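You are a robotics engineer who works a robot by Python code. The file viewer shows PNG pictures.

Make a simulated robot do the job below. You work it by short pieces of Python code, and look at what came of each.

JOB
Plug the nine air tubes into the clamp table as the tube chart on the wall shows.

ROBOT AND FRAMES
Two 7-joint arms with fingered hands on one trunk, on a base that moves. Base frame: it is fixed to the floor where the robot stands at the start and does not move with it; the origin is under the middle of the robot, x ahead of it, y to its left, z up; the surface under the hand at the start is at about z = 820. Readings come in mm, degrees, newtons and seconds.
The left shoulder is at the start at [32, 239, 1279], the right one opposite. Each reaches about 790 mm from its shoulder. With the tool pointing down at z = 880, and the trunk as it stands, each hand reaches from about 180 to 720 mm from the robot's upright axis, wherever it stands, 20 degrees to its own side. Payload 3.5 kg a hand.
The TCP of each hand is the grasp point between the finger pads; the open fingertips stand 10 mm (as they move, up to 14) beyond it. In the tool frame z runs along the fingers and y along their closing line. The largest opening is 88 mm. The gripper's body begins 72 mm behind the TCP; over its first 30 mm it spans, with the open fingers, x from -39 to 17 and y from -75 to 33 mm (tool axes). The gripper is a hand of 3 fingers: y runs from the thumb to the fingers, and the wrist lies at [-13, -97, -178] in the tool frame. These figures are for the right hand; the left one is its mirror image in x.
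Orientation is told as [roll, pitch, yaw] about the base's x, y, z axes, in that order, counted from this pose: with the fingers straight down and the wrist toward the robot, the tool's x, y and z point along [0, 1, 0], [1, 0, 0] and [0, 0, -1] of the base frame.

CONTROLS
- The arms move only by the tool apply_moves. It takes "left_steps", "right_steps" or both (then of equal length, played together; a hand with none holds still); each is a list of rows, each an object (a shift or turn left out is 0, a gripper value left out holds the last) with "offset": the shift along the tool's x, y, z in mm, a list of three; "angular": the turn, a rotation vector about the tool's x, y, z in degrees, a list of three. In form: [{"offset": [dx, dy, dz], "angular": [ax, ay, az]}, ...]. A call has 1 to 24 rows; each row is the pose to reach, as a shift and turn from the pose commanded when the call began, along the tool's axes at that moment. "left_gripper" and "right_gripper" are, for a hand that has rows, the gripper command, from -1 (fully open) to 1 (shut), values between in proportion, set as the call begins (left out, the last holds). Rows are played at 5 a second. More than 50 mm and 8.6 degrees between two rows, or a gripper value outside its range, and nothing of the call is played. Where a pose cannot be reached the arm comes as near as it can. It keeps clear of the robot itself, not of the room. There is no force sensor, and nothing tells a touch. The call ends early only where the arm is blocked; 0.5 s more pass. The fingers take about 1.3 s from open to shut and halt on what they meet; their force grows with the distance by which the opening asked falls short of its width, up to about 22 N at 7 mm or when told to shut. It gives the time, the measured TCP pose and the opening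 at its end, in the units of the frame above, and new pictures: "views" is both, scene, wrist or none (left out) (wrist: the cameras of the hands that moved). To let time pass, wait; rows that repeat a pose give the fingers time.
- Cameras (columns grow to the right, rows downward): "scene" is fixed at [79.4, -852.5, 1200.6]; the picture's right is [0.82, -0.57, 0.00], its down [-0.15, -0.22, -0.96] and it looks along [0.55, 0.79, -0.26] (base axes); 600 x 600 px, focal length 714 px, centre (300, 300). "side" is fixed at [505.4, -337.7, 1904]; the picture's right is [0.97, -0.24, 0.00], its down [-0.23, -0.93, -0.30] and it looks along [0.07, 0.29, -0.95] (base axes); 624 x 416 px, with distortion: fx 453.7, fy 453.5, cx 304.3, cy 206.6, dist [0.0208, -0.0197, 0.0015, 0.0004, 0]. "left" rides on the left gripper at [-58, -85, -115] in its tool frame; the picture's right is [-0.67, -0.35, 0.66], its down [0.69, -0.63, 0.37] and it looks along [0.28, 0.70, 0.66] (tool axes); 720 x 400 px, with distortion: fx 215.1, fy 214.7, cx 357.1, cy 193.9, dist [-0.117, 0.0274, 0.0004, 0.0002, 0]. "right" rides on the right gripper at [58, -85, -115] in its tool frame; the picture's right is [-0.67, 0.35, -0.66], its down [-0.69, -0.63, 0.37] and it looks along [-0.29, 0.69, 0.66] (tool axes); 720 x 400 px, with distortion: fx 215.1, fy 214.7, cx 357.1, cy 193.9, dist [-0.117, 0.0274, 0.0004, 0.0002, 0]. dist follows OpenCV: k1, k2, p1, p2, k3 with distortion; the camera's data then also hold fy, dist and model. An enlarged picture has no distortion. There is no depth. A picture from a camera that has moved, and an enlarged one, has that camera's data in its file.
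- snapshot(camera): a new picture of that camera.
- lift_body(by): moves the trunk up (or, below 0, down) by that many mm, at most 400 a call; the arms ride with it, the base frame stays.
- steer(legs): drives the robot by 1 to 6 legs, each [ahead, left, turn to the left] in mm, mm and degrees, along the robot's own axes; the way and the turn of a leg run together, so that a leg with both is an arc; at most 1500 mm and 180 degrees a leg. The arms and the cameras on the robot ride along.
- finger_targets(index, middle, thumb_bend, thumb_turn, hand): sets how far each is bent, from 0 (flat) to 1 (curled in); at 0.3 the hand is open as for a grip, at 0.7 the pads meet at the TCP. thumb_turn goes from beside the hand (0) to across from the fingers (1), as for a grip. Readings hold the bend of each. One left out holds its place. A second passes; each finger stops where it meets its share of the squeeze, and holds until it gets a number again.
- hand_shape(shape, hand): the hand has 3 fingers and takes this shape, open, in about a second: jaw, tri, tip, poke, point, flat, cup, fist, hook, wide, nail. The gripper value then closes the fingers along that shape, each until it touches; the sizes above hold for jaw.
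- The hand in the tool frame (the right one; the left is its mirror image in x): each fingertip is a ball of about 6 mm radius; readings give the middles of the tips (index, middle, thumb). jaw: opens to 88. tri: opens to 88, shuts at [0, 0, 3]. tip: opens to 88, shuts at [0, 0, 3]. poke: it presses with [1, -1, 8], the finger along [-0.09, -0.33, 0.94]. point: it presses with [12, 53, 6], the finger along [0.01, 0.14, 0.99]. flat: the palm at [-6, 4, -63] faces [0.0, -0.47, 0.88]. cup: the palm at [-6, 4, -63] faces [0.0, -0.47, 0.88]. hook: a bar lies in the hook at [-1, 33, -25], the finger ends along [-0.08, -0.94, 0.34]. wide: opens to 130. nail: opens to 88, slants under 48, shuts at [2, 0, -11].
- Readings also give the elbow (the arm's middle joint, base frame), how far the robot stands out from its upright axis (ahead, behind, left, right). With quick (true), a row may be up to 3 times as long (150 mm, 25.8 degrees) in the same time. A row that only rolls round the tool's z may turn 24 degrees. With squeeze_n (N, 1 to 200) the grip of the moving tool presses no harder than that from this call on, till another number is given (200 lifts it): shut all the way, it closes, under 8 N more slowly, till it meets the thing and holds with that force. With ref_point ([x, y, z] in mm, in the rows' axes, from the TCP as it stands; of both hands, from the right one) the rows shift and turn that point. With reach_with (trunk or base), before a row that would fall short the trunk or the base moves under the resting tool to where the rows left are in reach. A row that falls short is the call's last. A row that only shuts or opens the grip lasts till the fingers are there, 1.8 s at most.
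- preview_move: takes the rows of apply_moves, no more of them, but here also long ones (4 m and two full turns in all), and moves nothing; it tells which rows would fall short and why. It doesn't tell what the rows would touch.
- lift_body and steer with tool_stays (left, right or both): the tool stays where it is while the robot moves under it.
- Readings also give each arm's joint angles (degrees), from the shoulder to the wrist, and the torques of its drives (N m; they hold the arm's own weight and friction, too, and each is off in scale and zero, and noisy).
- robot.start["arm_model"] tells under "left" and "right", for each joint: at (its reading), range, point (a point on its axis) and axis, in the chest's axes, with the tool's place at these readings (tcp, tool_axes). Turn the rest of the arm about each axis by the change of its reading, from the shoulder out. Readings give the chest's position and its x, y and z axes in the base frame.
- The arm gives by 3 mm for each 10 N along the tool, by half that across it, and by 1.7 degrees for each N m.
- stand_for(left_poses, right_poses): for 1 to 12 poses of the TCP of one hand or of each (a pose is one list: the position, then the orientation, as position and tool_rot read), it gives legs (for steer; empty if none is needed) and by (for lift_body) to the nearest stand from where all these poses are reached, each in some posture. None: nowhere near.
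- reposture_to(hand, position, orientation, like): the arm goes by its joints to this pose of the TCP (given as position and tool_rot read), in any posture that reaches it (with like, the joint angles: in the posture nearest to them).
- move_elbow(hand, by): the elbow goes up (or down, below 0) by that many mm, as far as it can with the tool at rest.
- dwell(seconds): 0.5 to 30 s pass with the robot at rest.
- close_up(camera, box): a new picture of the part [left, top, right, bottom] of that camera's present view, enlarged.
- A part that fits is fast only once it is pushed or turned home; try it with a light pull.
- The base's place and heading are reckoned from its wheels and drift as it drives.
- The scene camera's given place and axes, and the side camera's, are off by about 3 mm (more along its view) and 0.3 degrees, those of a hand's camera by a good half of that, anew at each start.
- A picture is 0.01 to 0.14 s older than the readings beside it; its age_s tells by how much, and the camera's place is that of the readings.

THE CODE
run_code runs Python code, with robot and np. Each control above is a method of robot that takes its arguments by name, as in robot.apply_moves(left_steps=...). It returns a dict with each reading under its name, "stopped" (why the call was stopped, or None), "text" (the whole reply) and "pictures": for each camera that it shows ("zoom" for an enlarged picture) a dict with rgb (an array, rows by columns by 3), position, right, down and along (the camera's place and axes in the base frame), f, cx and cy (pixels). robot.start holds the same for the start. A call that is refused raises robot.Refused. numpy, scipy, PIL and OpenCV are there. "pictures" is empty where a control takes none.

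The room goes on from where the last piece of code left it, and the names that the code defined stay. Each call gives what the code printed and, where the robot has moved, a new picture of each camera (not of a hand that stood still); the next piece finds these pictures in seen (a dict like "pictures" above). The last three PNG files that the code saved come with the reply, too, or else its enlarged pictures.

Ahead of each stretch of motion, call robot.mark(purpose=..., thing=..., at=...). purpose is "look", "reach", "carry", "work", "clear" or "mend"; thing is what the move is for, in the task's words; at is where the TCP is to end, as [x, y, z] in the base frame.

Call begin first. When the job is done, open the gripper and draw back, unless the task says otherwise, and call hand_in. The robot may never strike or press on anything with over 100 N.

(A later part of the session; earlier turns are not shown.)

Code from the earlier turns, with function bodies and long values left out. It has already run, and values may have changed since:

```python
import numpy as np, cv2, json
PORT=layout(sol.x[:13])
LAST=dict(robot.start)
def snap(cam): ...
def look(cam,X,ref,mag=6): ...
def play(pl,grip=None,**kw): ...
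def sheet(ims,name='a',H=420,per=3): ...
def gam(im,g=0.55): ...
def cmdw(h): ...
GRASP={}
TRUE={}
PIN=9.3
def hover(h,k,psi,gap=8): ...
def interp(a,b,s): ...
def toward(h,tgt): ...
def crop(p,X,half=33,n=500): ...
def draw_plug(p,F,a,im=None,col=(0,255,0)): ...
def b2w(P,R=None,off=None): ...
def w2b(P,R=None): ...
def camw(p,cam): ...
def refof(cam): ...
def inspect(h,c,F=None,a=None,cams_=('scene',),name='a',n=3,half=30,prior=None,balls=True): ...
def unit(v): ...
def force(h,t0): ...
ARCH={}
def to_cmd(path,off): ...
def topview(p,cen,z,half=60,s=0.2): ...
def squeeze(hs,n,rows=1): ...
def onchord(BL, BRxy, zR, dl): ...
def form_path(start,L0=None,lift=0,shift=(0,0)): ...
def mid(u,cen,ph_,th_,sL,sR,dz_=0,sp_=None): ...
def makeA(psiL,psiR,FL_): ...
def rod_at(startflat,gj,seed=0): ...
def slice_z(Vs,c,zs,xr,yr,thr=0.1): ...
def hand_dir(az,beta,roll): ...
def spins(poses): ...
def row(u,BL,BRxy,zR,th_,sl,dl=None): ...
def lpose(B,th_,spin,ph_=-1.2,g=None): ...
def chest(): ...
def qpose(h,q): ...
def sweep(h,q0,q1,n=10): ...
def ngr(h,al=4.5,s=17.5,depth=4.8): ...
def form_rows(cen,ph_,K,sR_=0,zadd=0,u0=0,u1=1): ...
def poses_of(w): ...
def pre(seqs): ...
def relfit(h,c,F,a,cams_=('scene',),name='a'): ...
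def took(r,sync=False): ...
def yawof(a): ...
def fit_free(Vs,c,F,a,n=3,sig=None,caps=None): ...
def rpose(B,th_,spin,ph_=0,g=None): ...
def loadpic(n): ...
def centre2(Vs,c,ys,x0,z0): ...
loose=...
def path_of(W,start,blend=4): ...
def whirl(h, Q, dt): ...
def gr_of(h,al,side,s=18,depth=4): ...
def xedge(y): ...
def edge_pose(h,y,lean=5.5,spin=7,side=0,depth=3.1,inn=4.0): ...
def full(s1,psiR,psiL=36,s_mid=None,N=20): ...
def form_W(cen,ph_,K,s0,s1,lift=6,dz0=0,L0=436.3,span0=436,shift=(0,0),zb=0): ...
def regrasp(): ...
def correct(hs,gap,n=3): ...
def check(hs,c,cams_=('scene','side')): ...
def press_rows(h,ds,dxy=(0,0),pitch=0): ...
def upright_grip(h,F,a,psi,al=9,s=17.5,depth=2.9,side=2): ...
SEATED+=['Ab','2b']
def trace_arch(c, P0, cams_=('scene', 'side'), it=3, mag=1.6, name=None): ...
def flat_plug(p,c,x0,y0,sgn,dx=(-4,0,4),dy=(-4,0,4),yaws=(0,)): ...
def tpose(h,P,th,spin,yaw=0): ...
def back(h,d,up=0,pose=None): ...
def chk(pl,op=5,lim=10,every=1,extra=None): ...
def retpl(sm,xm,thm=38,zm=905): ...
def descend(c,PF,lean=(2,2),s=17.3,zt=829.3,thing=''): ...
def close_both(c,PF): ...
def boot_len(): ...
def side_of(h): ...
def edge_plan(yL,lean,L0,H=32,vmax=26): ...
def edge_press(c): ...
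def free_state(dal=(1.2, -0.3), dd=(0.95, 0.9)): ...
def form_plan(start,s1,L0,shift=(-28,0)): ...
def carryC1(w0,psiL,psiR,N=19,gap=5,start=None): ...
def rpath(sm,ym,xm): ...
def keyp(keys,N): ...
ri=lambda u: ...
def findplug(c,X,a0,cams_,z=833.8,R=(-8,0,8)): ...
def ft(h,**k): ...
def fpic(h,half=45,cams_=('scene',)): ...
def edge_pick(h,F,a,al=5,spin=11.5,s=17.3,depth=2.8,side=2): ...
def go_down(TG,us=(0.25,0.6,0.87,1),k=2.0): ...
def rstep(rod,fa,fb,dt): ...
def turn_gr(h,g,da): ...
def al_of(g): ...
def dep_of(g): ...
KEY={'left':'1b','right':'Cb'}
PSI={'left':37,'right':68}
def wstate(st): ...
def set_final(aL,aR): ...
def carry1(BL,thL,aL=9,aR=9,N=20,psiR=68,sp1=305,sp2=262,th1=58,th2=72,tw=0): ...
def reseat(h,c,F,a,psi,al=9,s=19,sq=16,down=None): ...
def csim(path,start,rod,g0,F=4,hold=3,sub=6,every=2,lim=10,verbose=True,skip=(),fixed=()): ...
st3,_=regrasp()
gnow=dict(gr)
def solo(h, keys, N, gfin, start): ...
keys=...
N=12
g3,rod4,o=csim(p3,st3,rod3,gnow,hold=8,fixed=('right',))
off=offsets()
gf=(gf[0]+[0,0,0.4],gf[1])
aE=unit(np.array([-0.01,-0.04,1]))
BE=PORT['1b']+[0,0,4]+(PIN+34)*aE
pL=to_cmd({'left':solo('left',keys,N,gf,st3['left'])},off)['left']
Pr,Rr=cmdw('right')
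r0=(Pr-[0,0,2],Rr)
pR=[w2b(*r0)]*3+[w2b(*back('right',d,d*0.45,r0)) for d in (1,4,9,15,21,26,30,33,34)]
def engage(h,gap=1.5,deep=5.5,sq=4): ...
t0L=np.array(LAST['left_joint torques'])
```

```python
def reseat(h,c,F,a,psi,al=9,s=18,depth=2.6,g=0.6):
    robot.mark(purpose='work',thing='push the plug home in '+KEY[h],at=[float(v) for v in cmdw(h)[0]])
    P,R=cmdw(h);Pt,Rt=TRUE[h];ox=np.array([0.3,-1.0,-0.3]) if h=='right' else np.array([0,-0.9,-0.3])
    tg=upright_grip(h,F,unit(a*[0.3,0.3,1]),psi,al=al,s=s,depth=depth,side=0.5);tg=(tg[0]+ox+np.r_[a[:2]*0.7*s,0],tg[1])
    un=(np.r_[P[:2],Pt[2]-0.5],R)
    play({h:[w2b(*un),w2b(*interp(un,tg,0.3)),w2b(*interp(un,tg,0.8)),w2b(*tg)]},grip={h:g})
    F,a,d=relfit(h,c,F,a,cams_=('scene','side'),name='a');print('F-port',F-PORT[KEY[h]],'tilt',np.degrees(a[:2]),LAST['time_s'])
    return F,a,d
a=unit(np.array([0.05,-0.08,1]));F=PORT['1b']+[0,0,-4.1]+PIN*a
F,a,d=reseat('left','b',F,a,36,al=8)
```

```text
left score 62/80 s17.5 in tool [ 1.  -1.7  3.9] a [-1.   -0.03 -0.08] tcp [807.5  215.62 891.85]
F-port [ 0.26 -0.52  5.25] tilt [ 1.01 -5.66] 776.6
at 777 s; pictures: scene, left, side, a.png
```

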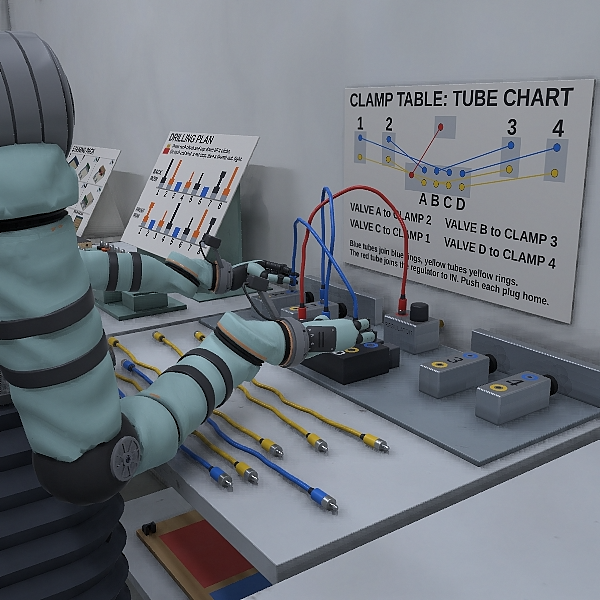

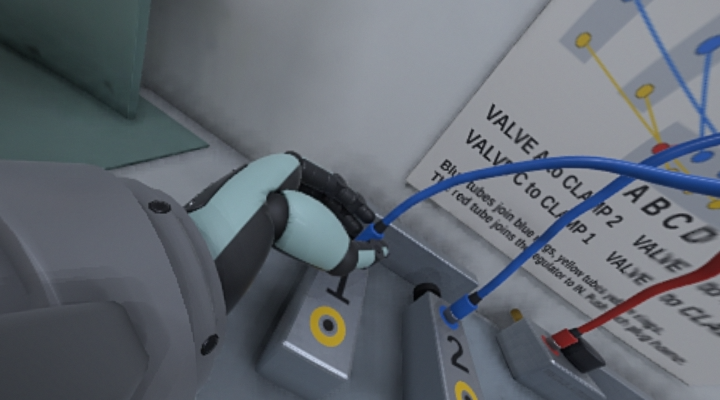

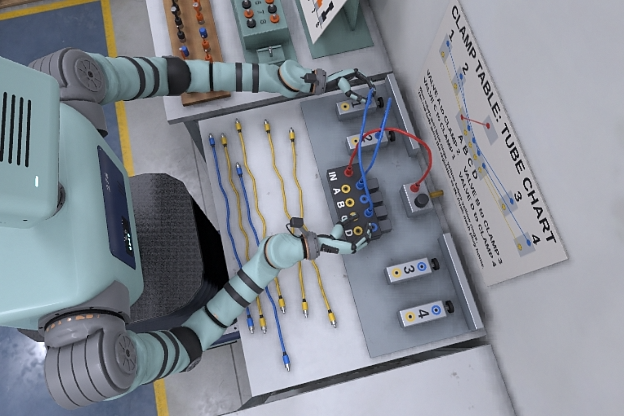

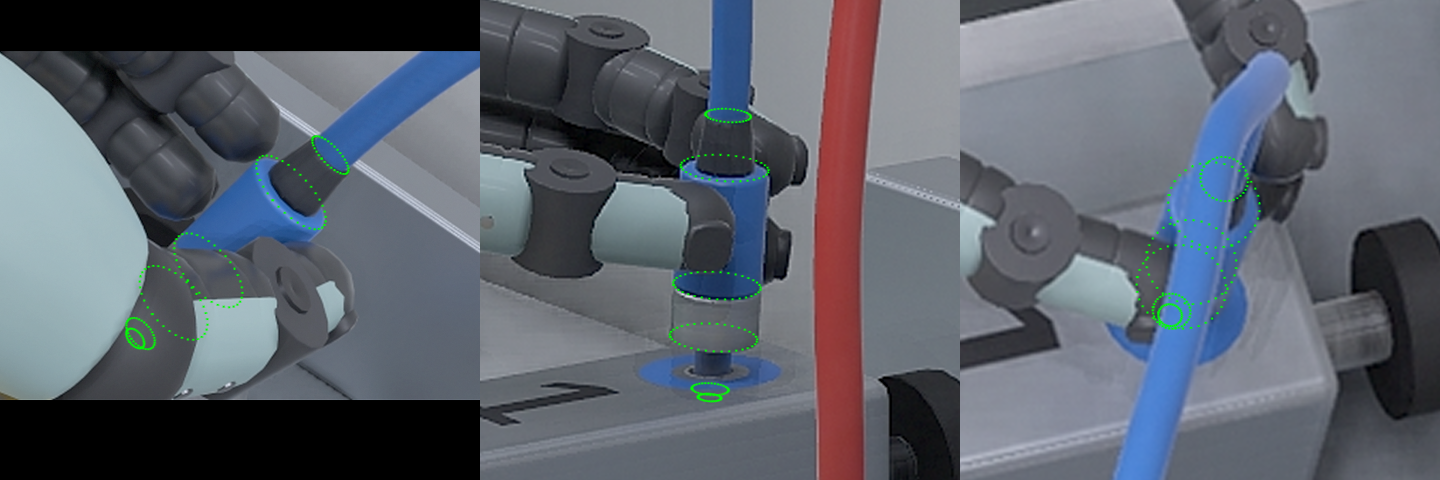

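```python
P,R=cmdw('left');P1=P+R@np.array([1.2,-0.9,1.3])
play({'left':[w2b(P1,R)]})
t0L=np.array(LAST['left_joint torques'])
squeeze(['left'],14)
play({'left':press_rows('left',[0.5,2.5,5.5,8.5,11],dxy=(-0.5,2.3))})
print(LAST['time_s'],force('left',t0L))
inspect('left','b',PORT['1b']+[0,0,1],np.array([0,0,1.]),cams_=('scene','side'),name=None);check(['left'],'b')
```

```text
squeeze 14 left open 6.9 tips [[-5.0, 6.2, 4.3], [9.5, 9.3, 3.6], [0.1, -12.3, 2.2]] pos [805.4, 214.3, 889.4] [('left_bend', [0.69, 0.67, 0.65, 1.0])] time_s: 778.3
779.8 [ -1.    0.  -13.6]
  pnp left 2 d [-0.32  0.8  -0.47  0.01  0.   -0.03] rms 0.19
  left score 62/73 {'left': 29, 'scene': 24, 'side': 20} off [ 0.16  0.05 -0.    0.04  0.02 -0.04] sd [0.21 0.26 0.23 0.11 0.14]
    F [806.86 214.53 871.88] a [-0.08  0.04  1.  ] | s at TCP 13.2 yz [-0.88 -0.82] alpha 13.8 side -1.2
  pnp left 2 d [-0.55  0.7  -0.27  0.01  0.   -0.06] rms 0.33
  left score 61/73 {'left': 29, 'scene': 24, 'side': 20} off [ 0.1   0.09  0.04  0.03 -0.02 -0.04] sd [0.21 0.26 0.23 0.11 0.13]
    F [806.82 214.44 871.9 ] a [-0.08  0.04  1.  ] | s at TCP 13.1 yz [-0.99 -0.92] alpha 14.0 side -1.3
   >> left 1b tip [-0.15  0.13 -4.89] tilt [-4.5  2.5] open 6.6
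at 780 s; pictures: scene, left, side, a.png
```

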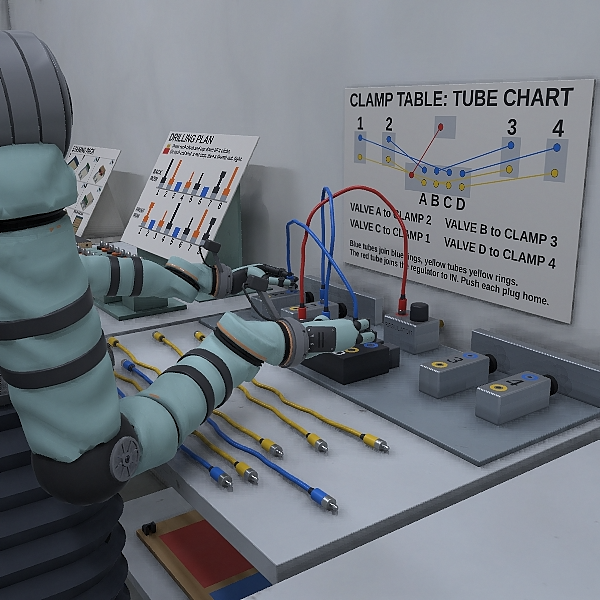

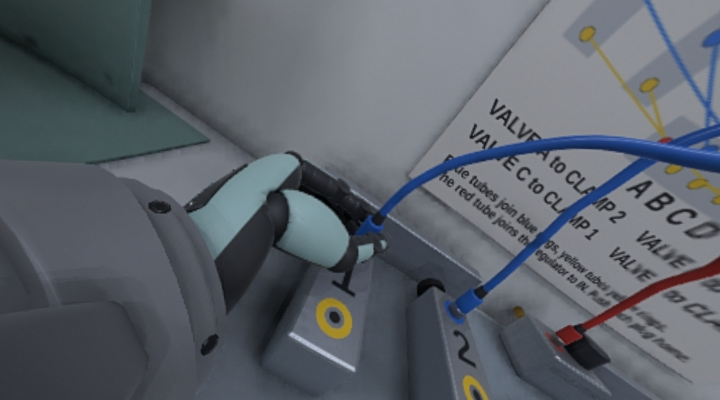

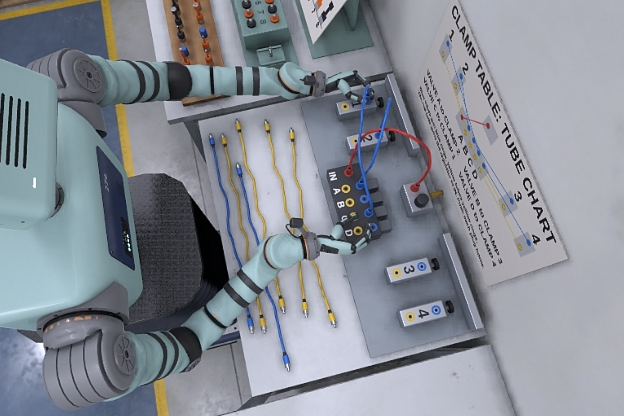

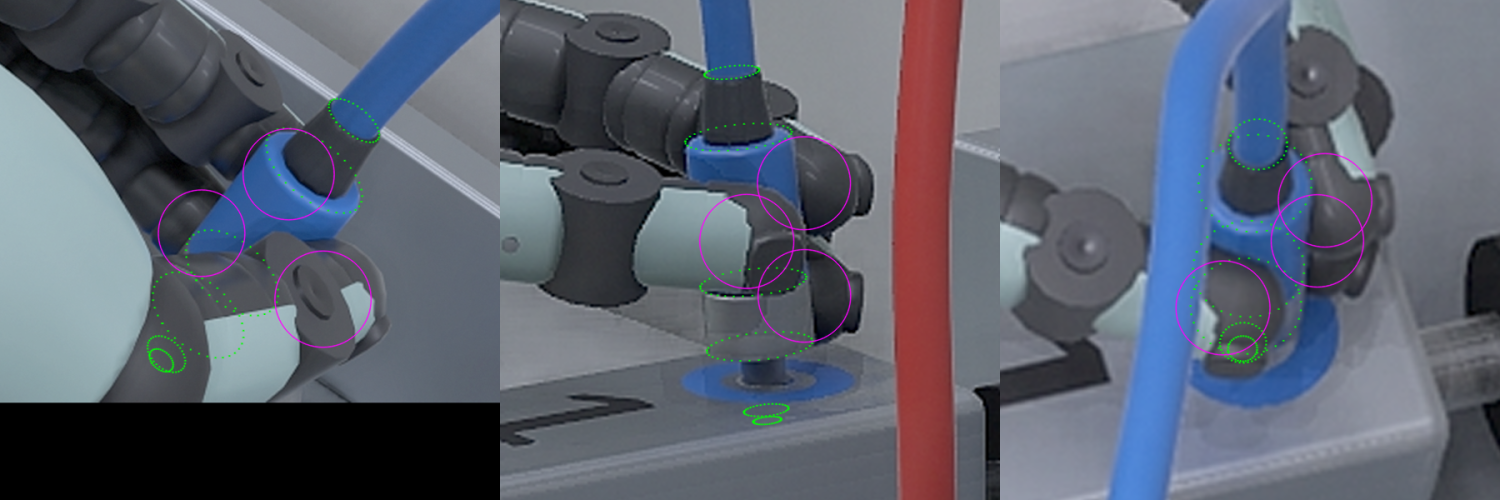

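```python
a=unit(np.array([-0.03,-0.02,1]));F=PORT['1b']+[0,0,-4.9]+PIN*a
F,a,d=reseat('left','b',F,a,36,al=6,s=17.3,depth=3.0)
```

```text
left score 75/95 s17.5 in tool [-0.4 -0.7  3.3] a [-0.99 -0.05 -0.15] tcp [804.37 217.26 889.22]
F-port [-0.53  0.32  4.25] tilt [-4.63 -0.23] 781.1
at 781 s; pictures: scene, left, side, a.png
```

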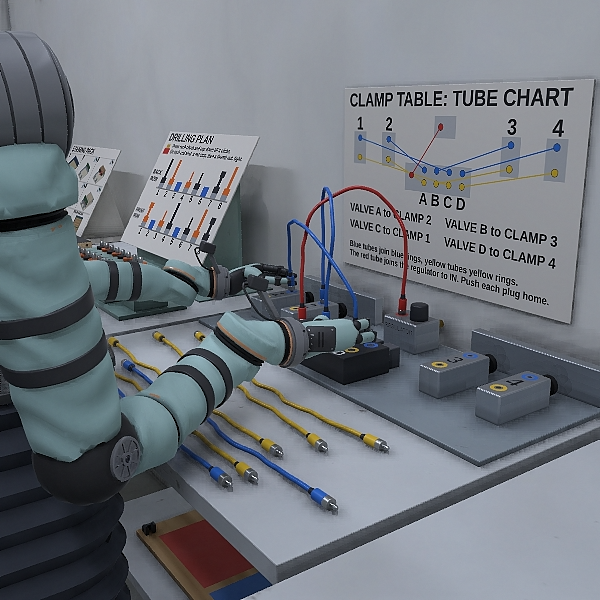

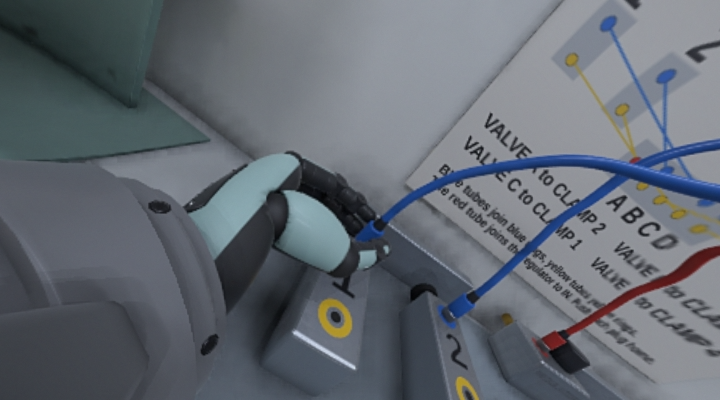

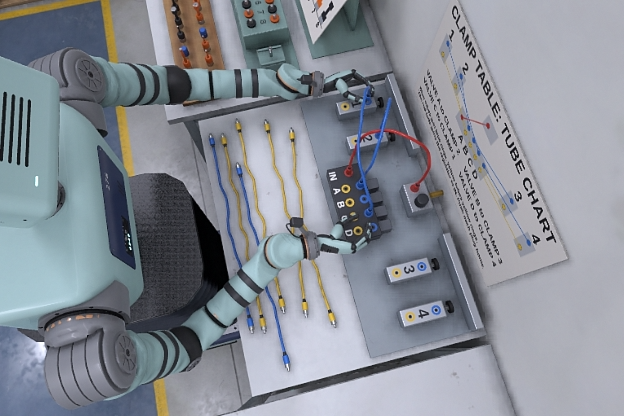

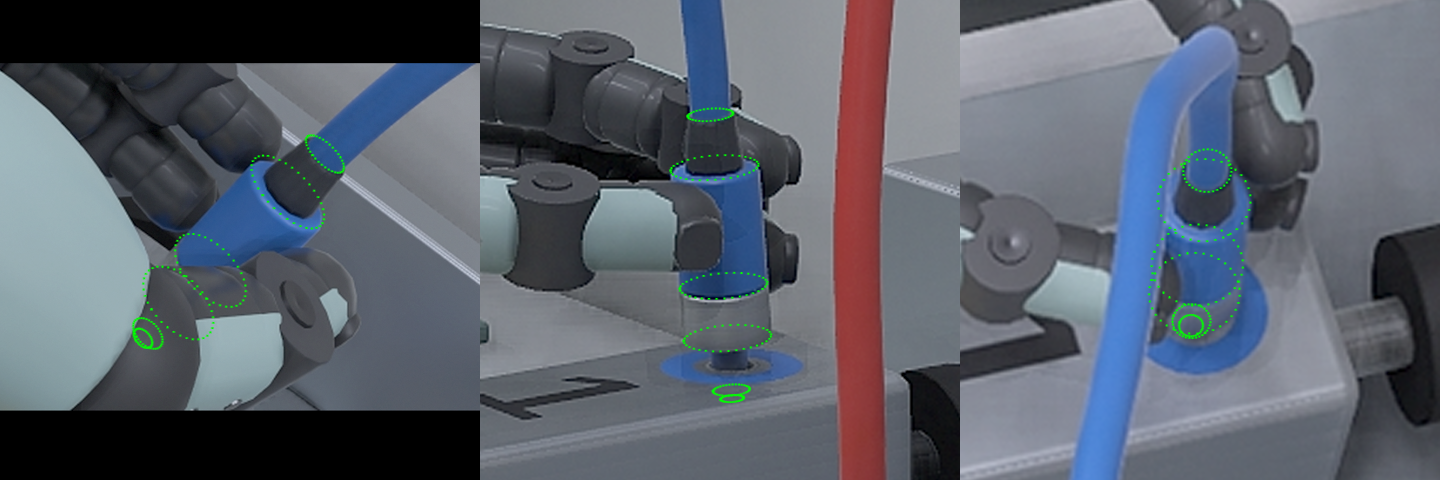

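```python
t0L=np.array(LAST['left_joint torques'])
squeeze(['left'],7)
def upright_shift(h):
    P,R=TRUE[h];Ft,at=GRASP[h];s0=-Ft[0]/at[0];G=P+R@(Ft+at*s0);return (PORT[KEY[h]]-G)[:2]
inspect('left','b',F,a,cams_=('scene','side'),name=None);dxy=upright_shift('left');print(dxy)
P,R=cmdw('left');play({'left':[w2b(P+np.r_[dxy*u,0],R) for u in (0.7,1)]},squeeze_n=12)
check(['left'],'b');print(upright_shift('left'),force('left',t0L),LAST['time_s'])
```

```text
squeeze 7 left open 9.1 tips [[-5.3, 8.8, 2.9], [9.9, 10.6, 3.4], [0.2, -11.4, 2.1]] pos [803.5, 217.6, 890.5] [('left_bend', [0.68, 0.66, 0.65, 1.0])] time_s: 782.2
  pnp left 2 d [-0.44  0.02 -0.58  0.03  0.01 -0.07] rms 0.48
  left score 74/93 {'left': 28, 'scene': 37, 'side': 28} off [ 0.03  0.29  0.05  0.   -0.03 -0.05] sd [0.2  0.25 0.23 0.1  0.12]
    F [806.88 213.95 871.81] a [-0.07 -0.01  1.  ] | s at TCP 17.5 yz [-0.9   3.18] alpha 7.6 side -2.5
[2.04 0.2 ]
  pnp left 2 d [-1.19  0.11 -0.24  0.    0.   -0.04] rms 0.24
  left score 72/91 {'left': 28, 'scene': 37, 'side': 26} off [ 0.1   0.12  0.    0.02  0.02 -0.03] sd [0.2  0.25 0.23 0.1  0.12]
    F [807.29 214.15 871.96] a [-0.02 -0.01  1.  ] | s at TCP 17.4 yz [-1.16  3.29] alpha 6.3 side 0.2
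   >> left 1b tip [-0.26  0.31 -4.86] tilt [-0.9 -0.5] open 8.9
[ 0.69 -0.1 ] [ 2.7  0.1 -0.4] 782.9
at 783 s; pictures: scene, left, side, a.png
```

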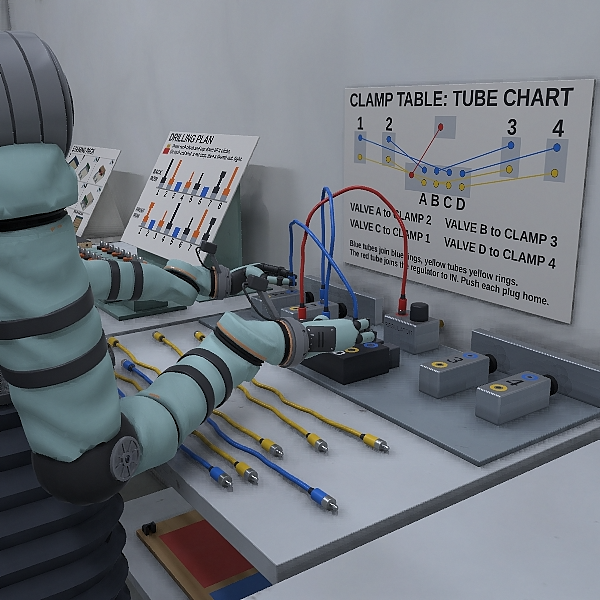

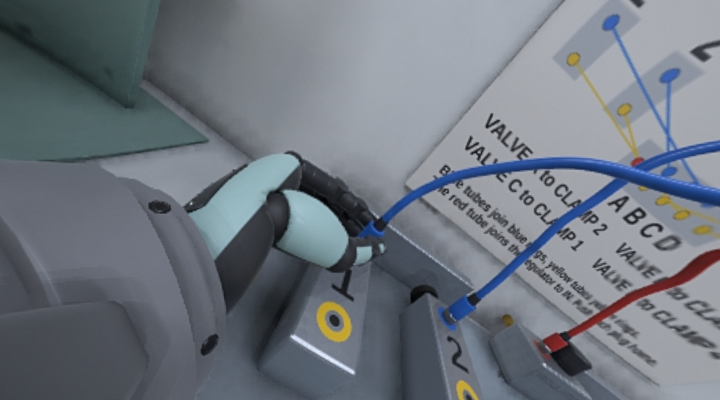

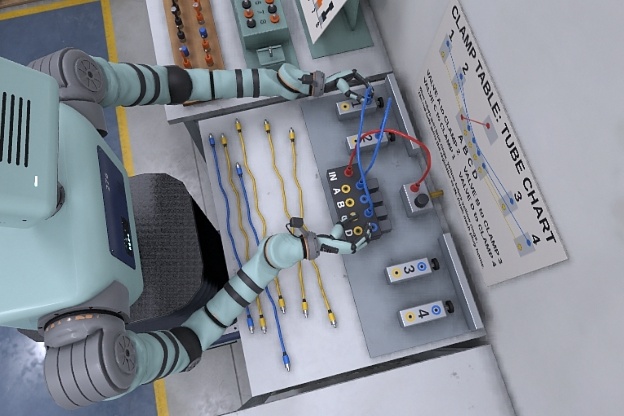

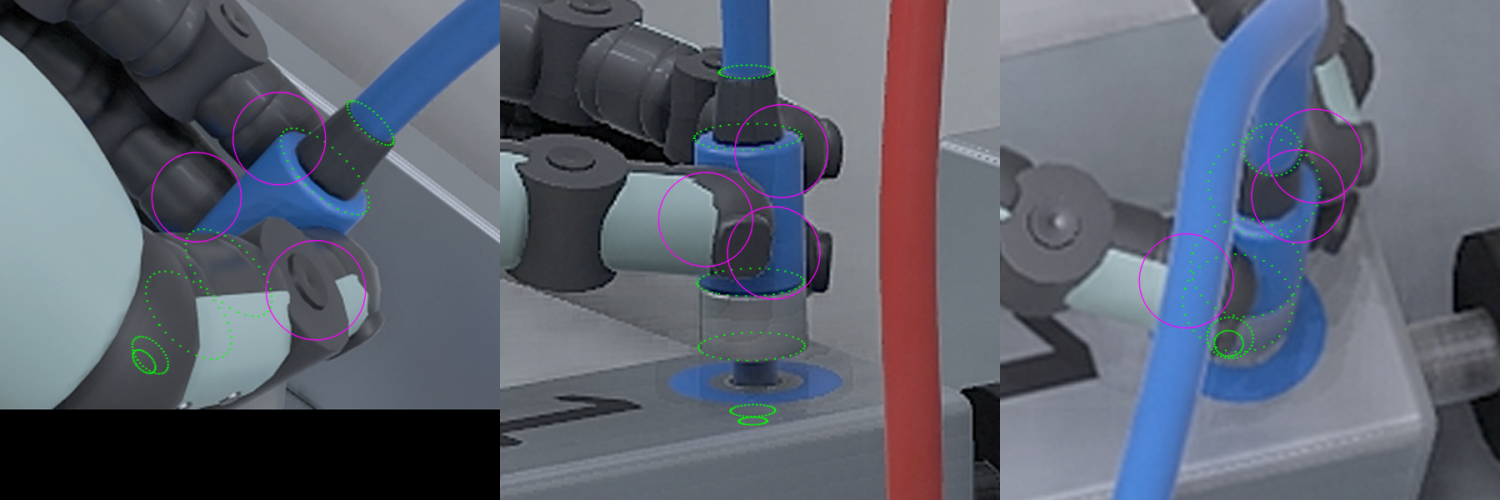

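```python
play({'left':press_rows('left',[1,4,7,9.5],dxy=(0.5,0.0))},squeeze_n=16)
print(LAST['time_s'],force('left',t0L))
check(['left'],'b');print(upright_shift('left'))
```

```text
783.9 [  1.7  -1.9 -12. ]
  pnp left 2 d [-0.56 -0.08  0.61 -0.    0.01 -0.1 ] rms 0.46
  left score 61/81 {'left': 28, 'scene': 36, 'side': 17} off [-0.12  0.03 -0.04 -0.01  0.05  0.02] sd [0.36 0.47 0.23 0.11 0.15]
    F [807.89 213.86 871.95] a [ 0.06 -0.02  1.  ] | s at TCP 14.0 yz [-0.71  3.34] alpha 2.6 side 3.4
   >> left 1b tip [-0.35  0.18 -4.86] tilt [ 3.4 -1.4] open 7.3
[-1.02  0.39]
at 784 s; pictures: scene, left, side, a.png
```

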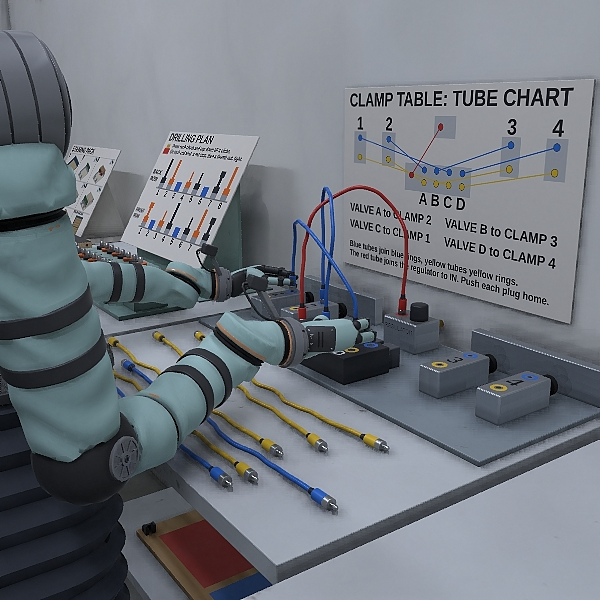

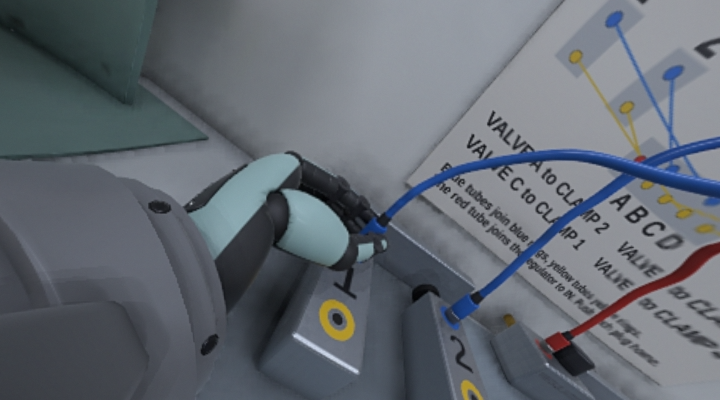

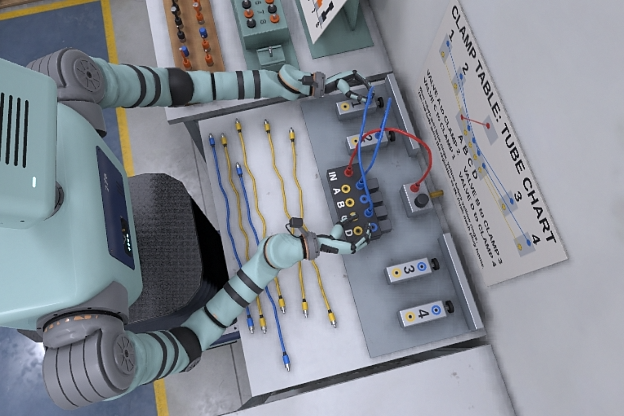

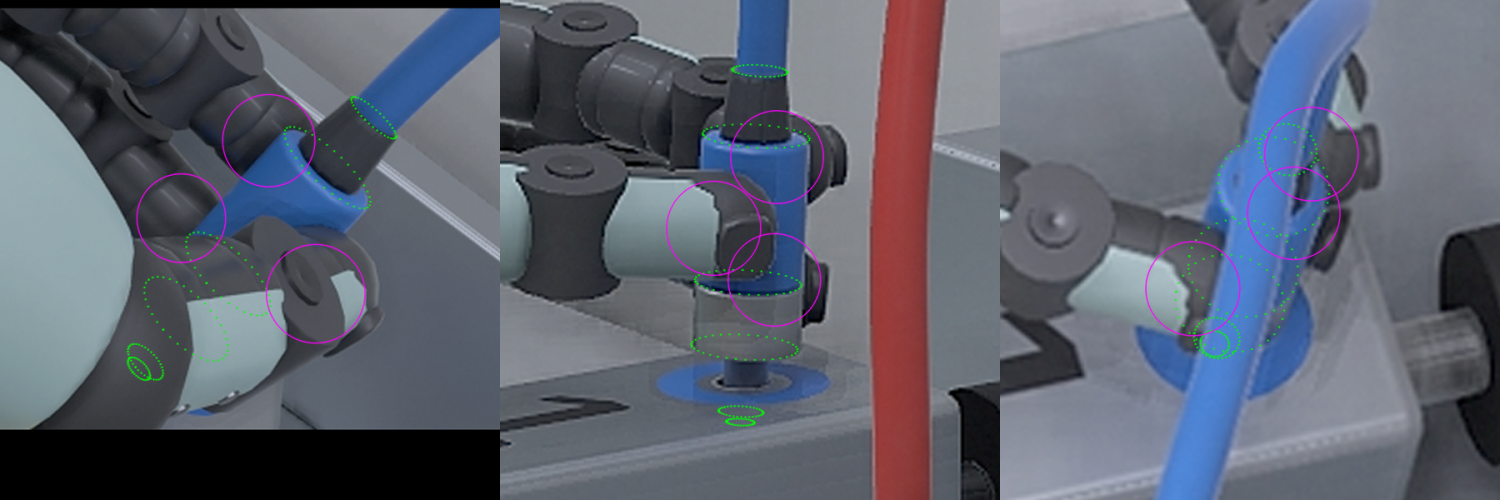

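```python
play({'left':press_rows('left',[1,3,5,6.5],dxy=(-1.6,0.7))},squeeze_n=21)
print(LAST['time_s'],force('left',t0L))
inspect('left','b',PORT['1b']+[0,0,2],np.array([0,0,1.]),cams_=('scene','side'),name=None);check(['left'],'b');print(upright_shift('left'))
```

```text
784.9 [  0.2  -1.4 -15.3]
  pnp left 2 d [ 0.41  1.28 -0.69  0.04  0.01 -0.04] rms 0.43
  left score 69/88 {'left': 30, 'scene': 32, 'side': 26} off [ 0.24  0.22  0.05  0.02 -0.05 -0.06] sd [0.2  0.26 0.23 0.11 0.12]
    F [807.51 214.09 868.07] a [-0.09 -0.05  0.99] | s at TCP 11.8 yz [-1.4   3.47] alpha 6.2 side -4.6
  pnp left 2 d [ 0.16  1.1  -0.5   0.03  0.01 -0.04] rms 0.37
  left score 70/88 {'left': 30, 'scene': 32, 'side': 26} off [ 0.14  0.01  0.03  0.01 -0.03 -0.02] sd [0.2  0.26 0.23 0.11 0.12]
    F [807.43 213.96 868.13] a [-0.09 -0.05  0.99] | s at TCP 11.8 yz [-1.29  3.62] alpha 6.3 side -4.5
   >> left 1b tip [ 0.59  0.54 -8.65] tilt [-5.3 -3. ] open 6.7
[1.36 0.56]
at 785 s; pictures: scene, left, side, a.png
```

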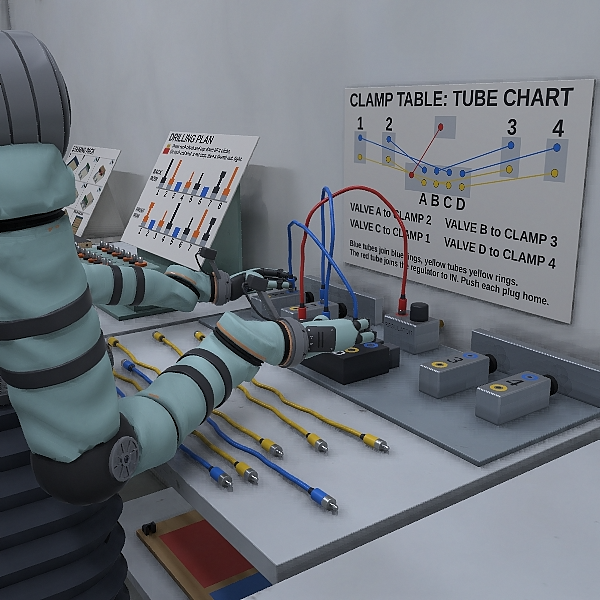

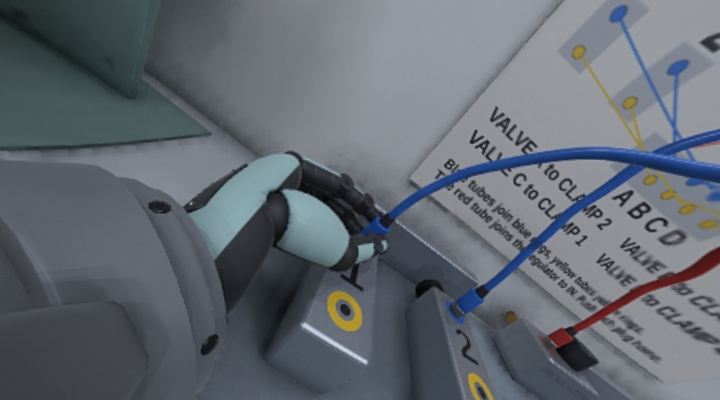

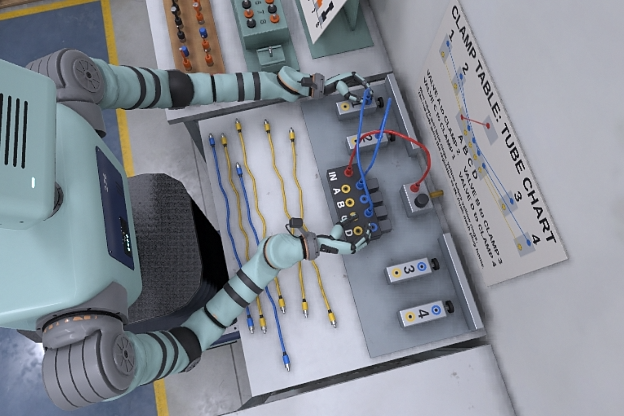

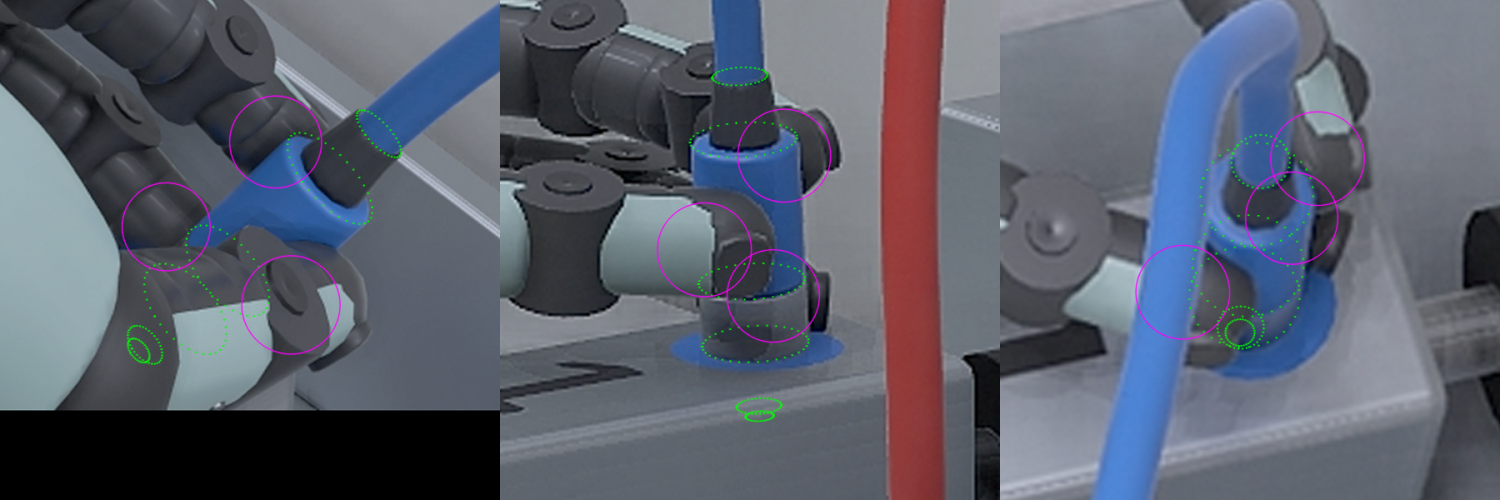

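```python
play({'left':press_rows('left',[0.3,1,1.5],dxy=(1.7,0.9))})
print(LAST['time_s'],force('left',t0L))
check(['left'],'b');print(upright_shift('left'))
```

```text
785.8 [  4.9  -1.2 -17.8]
  pnp left 2 d [ 0.76  1.37  0.34  0.02  0.01 -0.07] rms 0.61
  left score 72/88 {'left': 29, 'scene': 33, 'side': 26} off [-0.06  0.15  0.04 -0.   -0.02 -0.02] sd [0.21 0.26 0.23 0.1  0.13]
    F [807.47 213.92 867.59] a [-0.   -0.01  1.  ] | s at TCP 11.6 yz [-1.6   3.21] alpha 4.8 side 1.0
   >> left 1b tip [-0.22  0.13 -9.24] tilt [-0.1 -0.8] open 6.5
[0.24 0.14]
at 786 s; pictures: scene, side, a.png
```

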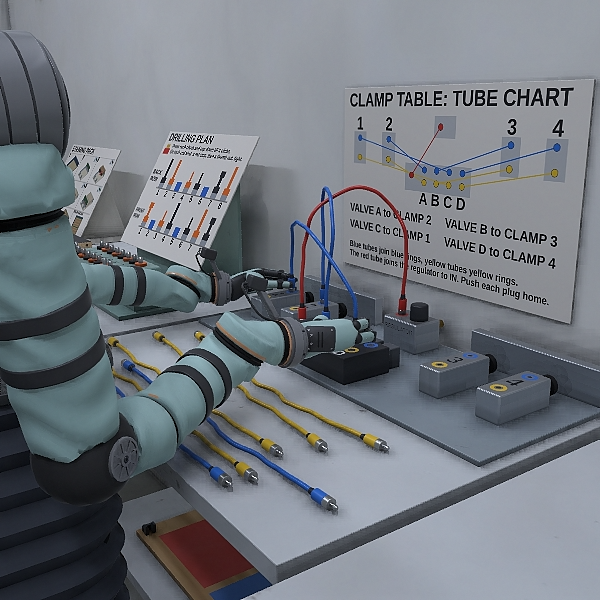

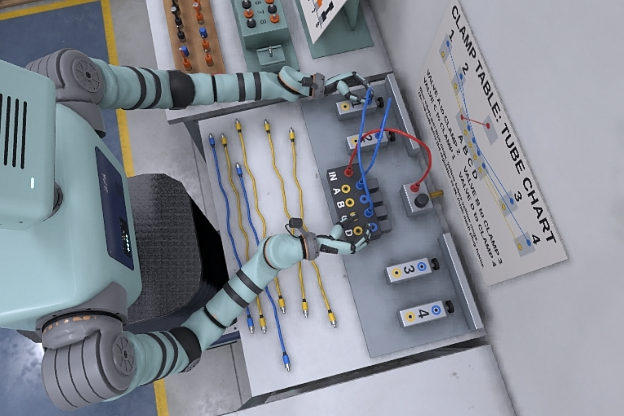

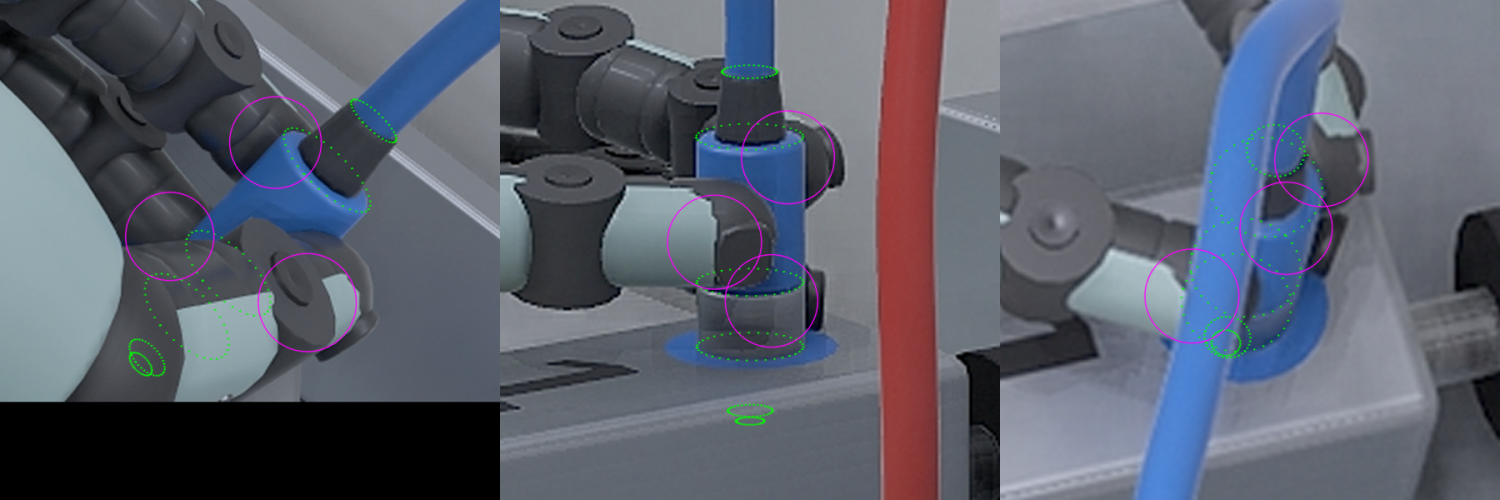

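```python
play({'left':press_rows('left',[-5,-10,-14,-16],dxy=(-0.5,0))},squeeze_n=12)
print(LAST['time_s'],force('left',t0L))
inspect('left','b',PORT['1b'],np.array([0,0,1.]),cams_=('scene','side'));print(TRUE['left'][0]+TRUE['left'][1]@GRASP['left'][0]-PORT['1b'])
```

```text
787.4 [0.9 2.5 5.7]
  pnp left 2 d [ 0.63  1.13 -0.24  0.04  0.02 -0.08] rms 0.72
  left score 64/88 {'left': 28, 'scene': 37, 'side': 23} off [-0.05 -0.04  0.06 -0.   -0.05 -0.01] sd [0.22 0.27 0.23 0.12 0.14]
    F [807.59 214.15 867.64] a [-0.    0.02  1.  ] | s at TCP 17.4 yz [-1.84  3.67] alpha 7.0 side 1.6
[-0.11  0.25  0.11]
at 787 s; pictures: scene, left, side, a.png
```

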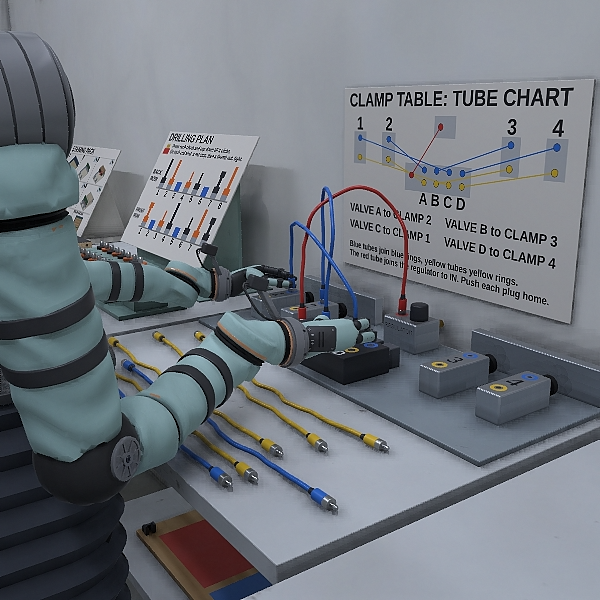

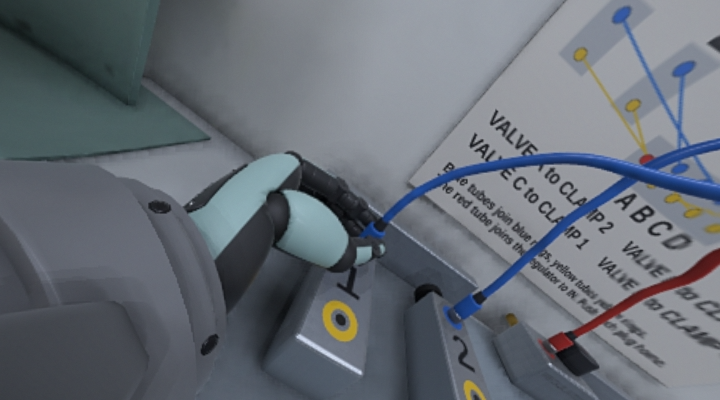

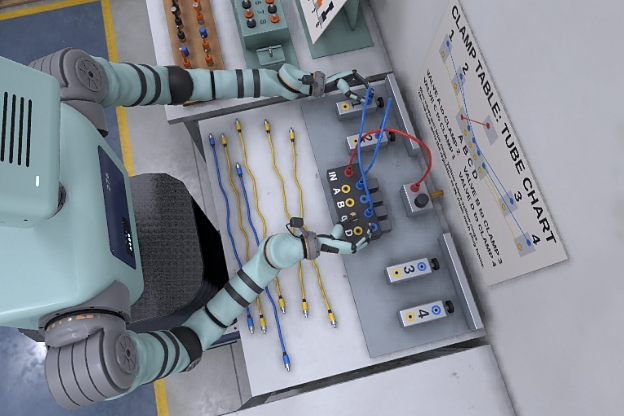

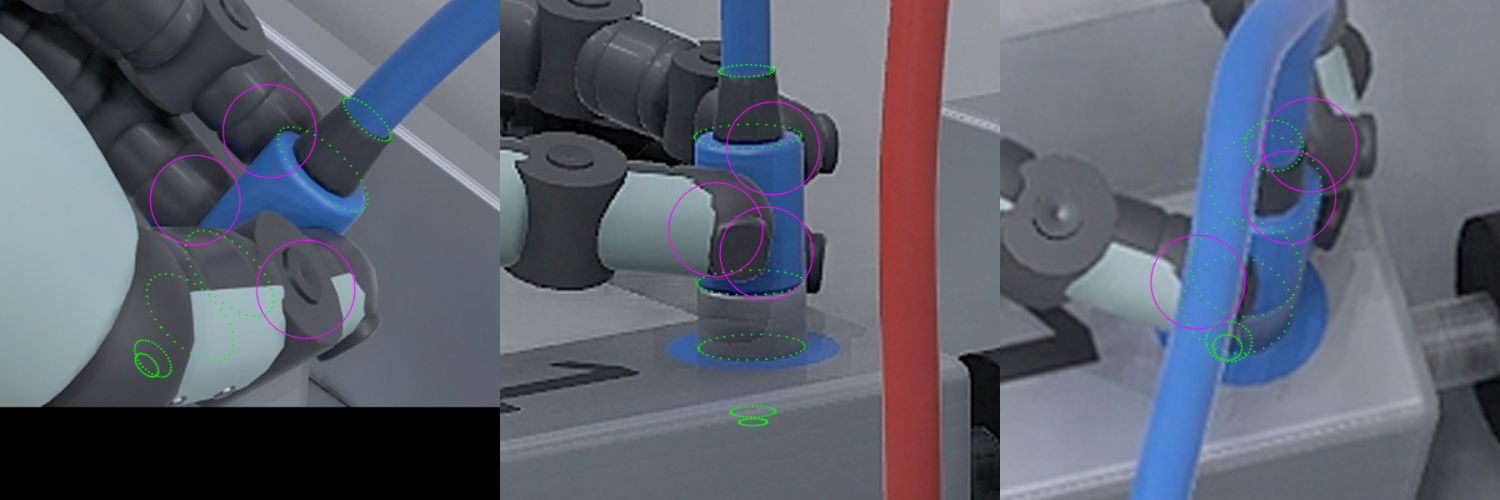

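```python
SEATED.append('1b')
print({k:(type(v),) for k,v in (loose.items() if isinstance(loose,dict) else [])})
pS=camw(snap('side'),'side');pC=camw(snap('scene'),'scene')
v=[look('side',np.array([480,150,822.]),refof('side'),3)[1],look('side',np.array([480,-300,822.]),refof('side'),3)[1],look('scene',np.array([480,-300,822.]),refof('scene'),3)[1]]
ims=[]
for p,cen in ((v[0],(490,150)),(v[1],(490,-300))):
    im,xs,ys=topview(p,cen,825,half=130,s=0.35);im=gam(im,0.85).copy()
    for x in range(380,620,40): i=int(np.argmin(abs(xs-x)));cv2.putText(im,str(x),(2,i),0,0.5,(255,0,0),1);im[i,:30]=(255,0,0)
    for y in range(int(cen[1])-120,int(cen[1])+121,40): j=int(np.argmin(abs(ys-y)));cv2.putText(im,str(y),(j,14),0,0.5,(255,0,0),1);im[:25,j]=(255,0,0)
    ims.append(im)
sheet(ims,'a',H=742,per=2)
```

```text
{'T9L': (<class 'numpy.ndarray'>,), 'T8L': (<class 'numpy.ndarray'>,), 'T6L': (<class 'numpy.ndarray'>,), 'T9': (<class 'numpy.ndarray'>,)}
at 787 s; pictures: a.png
```

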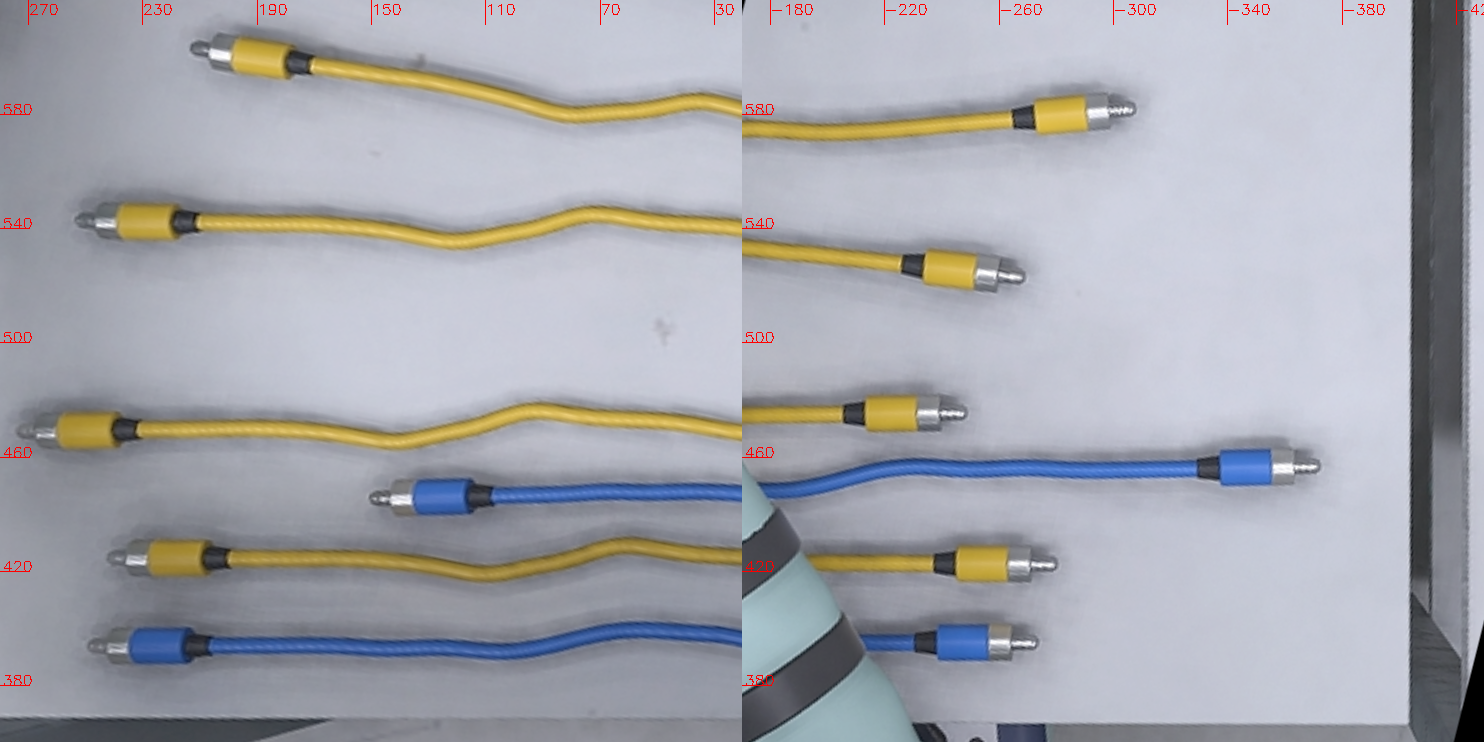

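```python
G0={'T1':('b',(394,241),(395,-264)),'T2':('y',(424,234),(423,-271)),'T3':('b',(446,142),(457,-363)),'T4':('y',(469,265),(476,-240)),'T6':('y',(542,245),(523,-260)),'T8':('y',(602,205),(582,-299))}
TUBE={};ims=[]
for k,(c,l,r) in G0.items():
    TUBE[k]={'c':c}
    for h,(x,y),sg in (('left',l,-1),('right',r,1)):
        p=look('side',np.array([x,y+sg*15,826.]),refof('side'),6)[1]
        b=flat_plug(p,c,x,y,sg,dx=(-1.5,1.5),dy=(-1.5,1.5));TUBE[k][h]=(b[1],b[2]);print(k,h,b[1].round(1),b[2].round(2),round(b[0]))
        ims.append(draw_plug(crop(p,b[1]+15*b[2],30,220),b[1],b[2]))
sheet(ims,'a',H=220,per=6)
ARCH['C1b']=trace_arch('b',o[-1]['P'],name='b')
ARCH['red']=trace_arch('r',ARCH['red'],name='c');ARCH['A2b']=trace_arch('b',ARCH['A2b'])
for k in ARCH: print(k,ARCH[k][ARCH[k][:,2].argmax()].round())
```

```text
T1 left [394.2 238.6 825.9] [ 0.01 -1.    0.  ] 27
T1 right [ 395.7 -265.1  825.9] [-0.01  1.   -0.  ] 30
T2 left [425.  231.9 825.9] [-0. -1.  0.] 31
T2 right [ 423.  -271.8  825.9] [ 0.  1. -0.] 31
T3 left [445.9 139.9 825.9] [ 0.02 -1.    0.  ] 27
T3 right [ 457.1 -363.5  825.9] [-0.02  1.   -0.  ] 34
T4 left [469.4 263.4 825.9] [ 0.01 -1.    0.  ] 31
T4 right [ 475.8 -240.2  825.9] [-0.01  1.   -0.  ] 31
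T6 left [542.9 242.8 825.9] [-0.02 -1.    0.  ] 31
T6 right [ 524.1 -260.5  825.9] [ 0.11  0.99 -0.  ] 32
T8 left [602.1 202.7 825.9] [-0.14 -0.99  0.  ] 29
T8 right [ 581.5 -299.2  825.9] [-0.09  1.   -0.  ] 31
red [ 800.   14. 1079.]
A2b [ 764.   45. 1078.]
C1b [ 736.   79. 1020.]
at 787 s; pictures: a.png, b.png, c.png
```

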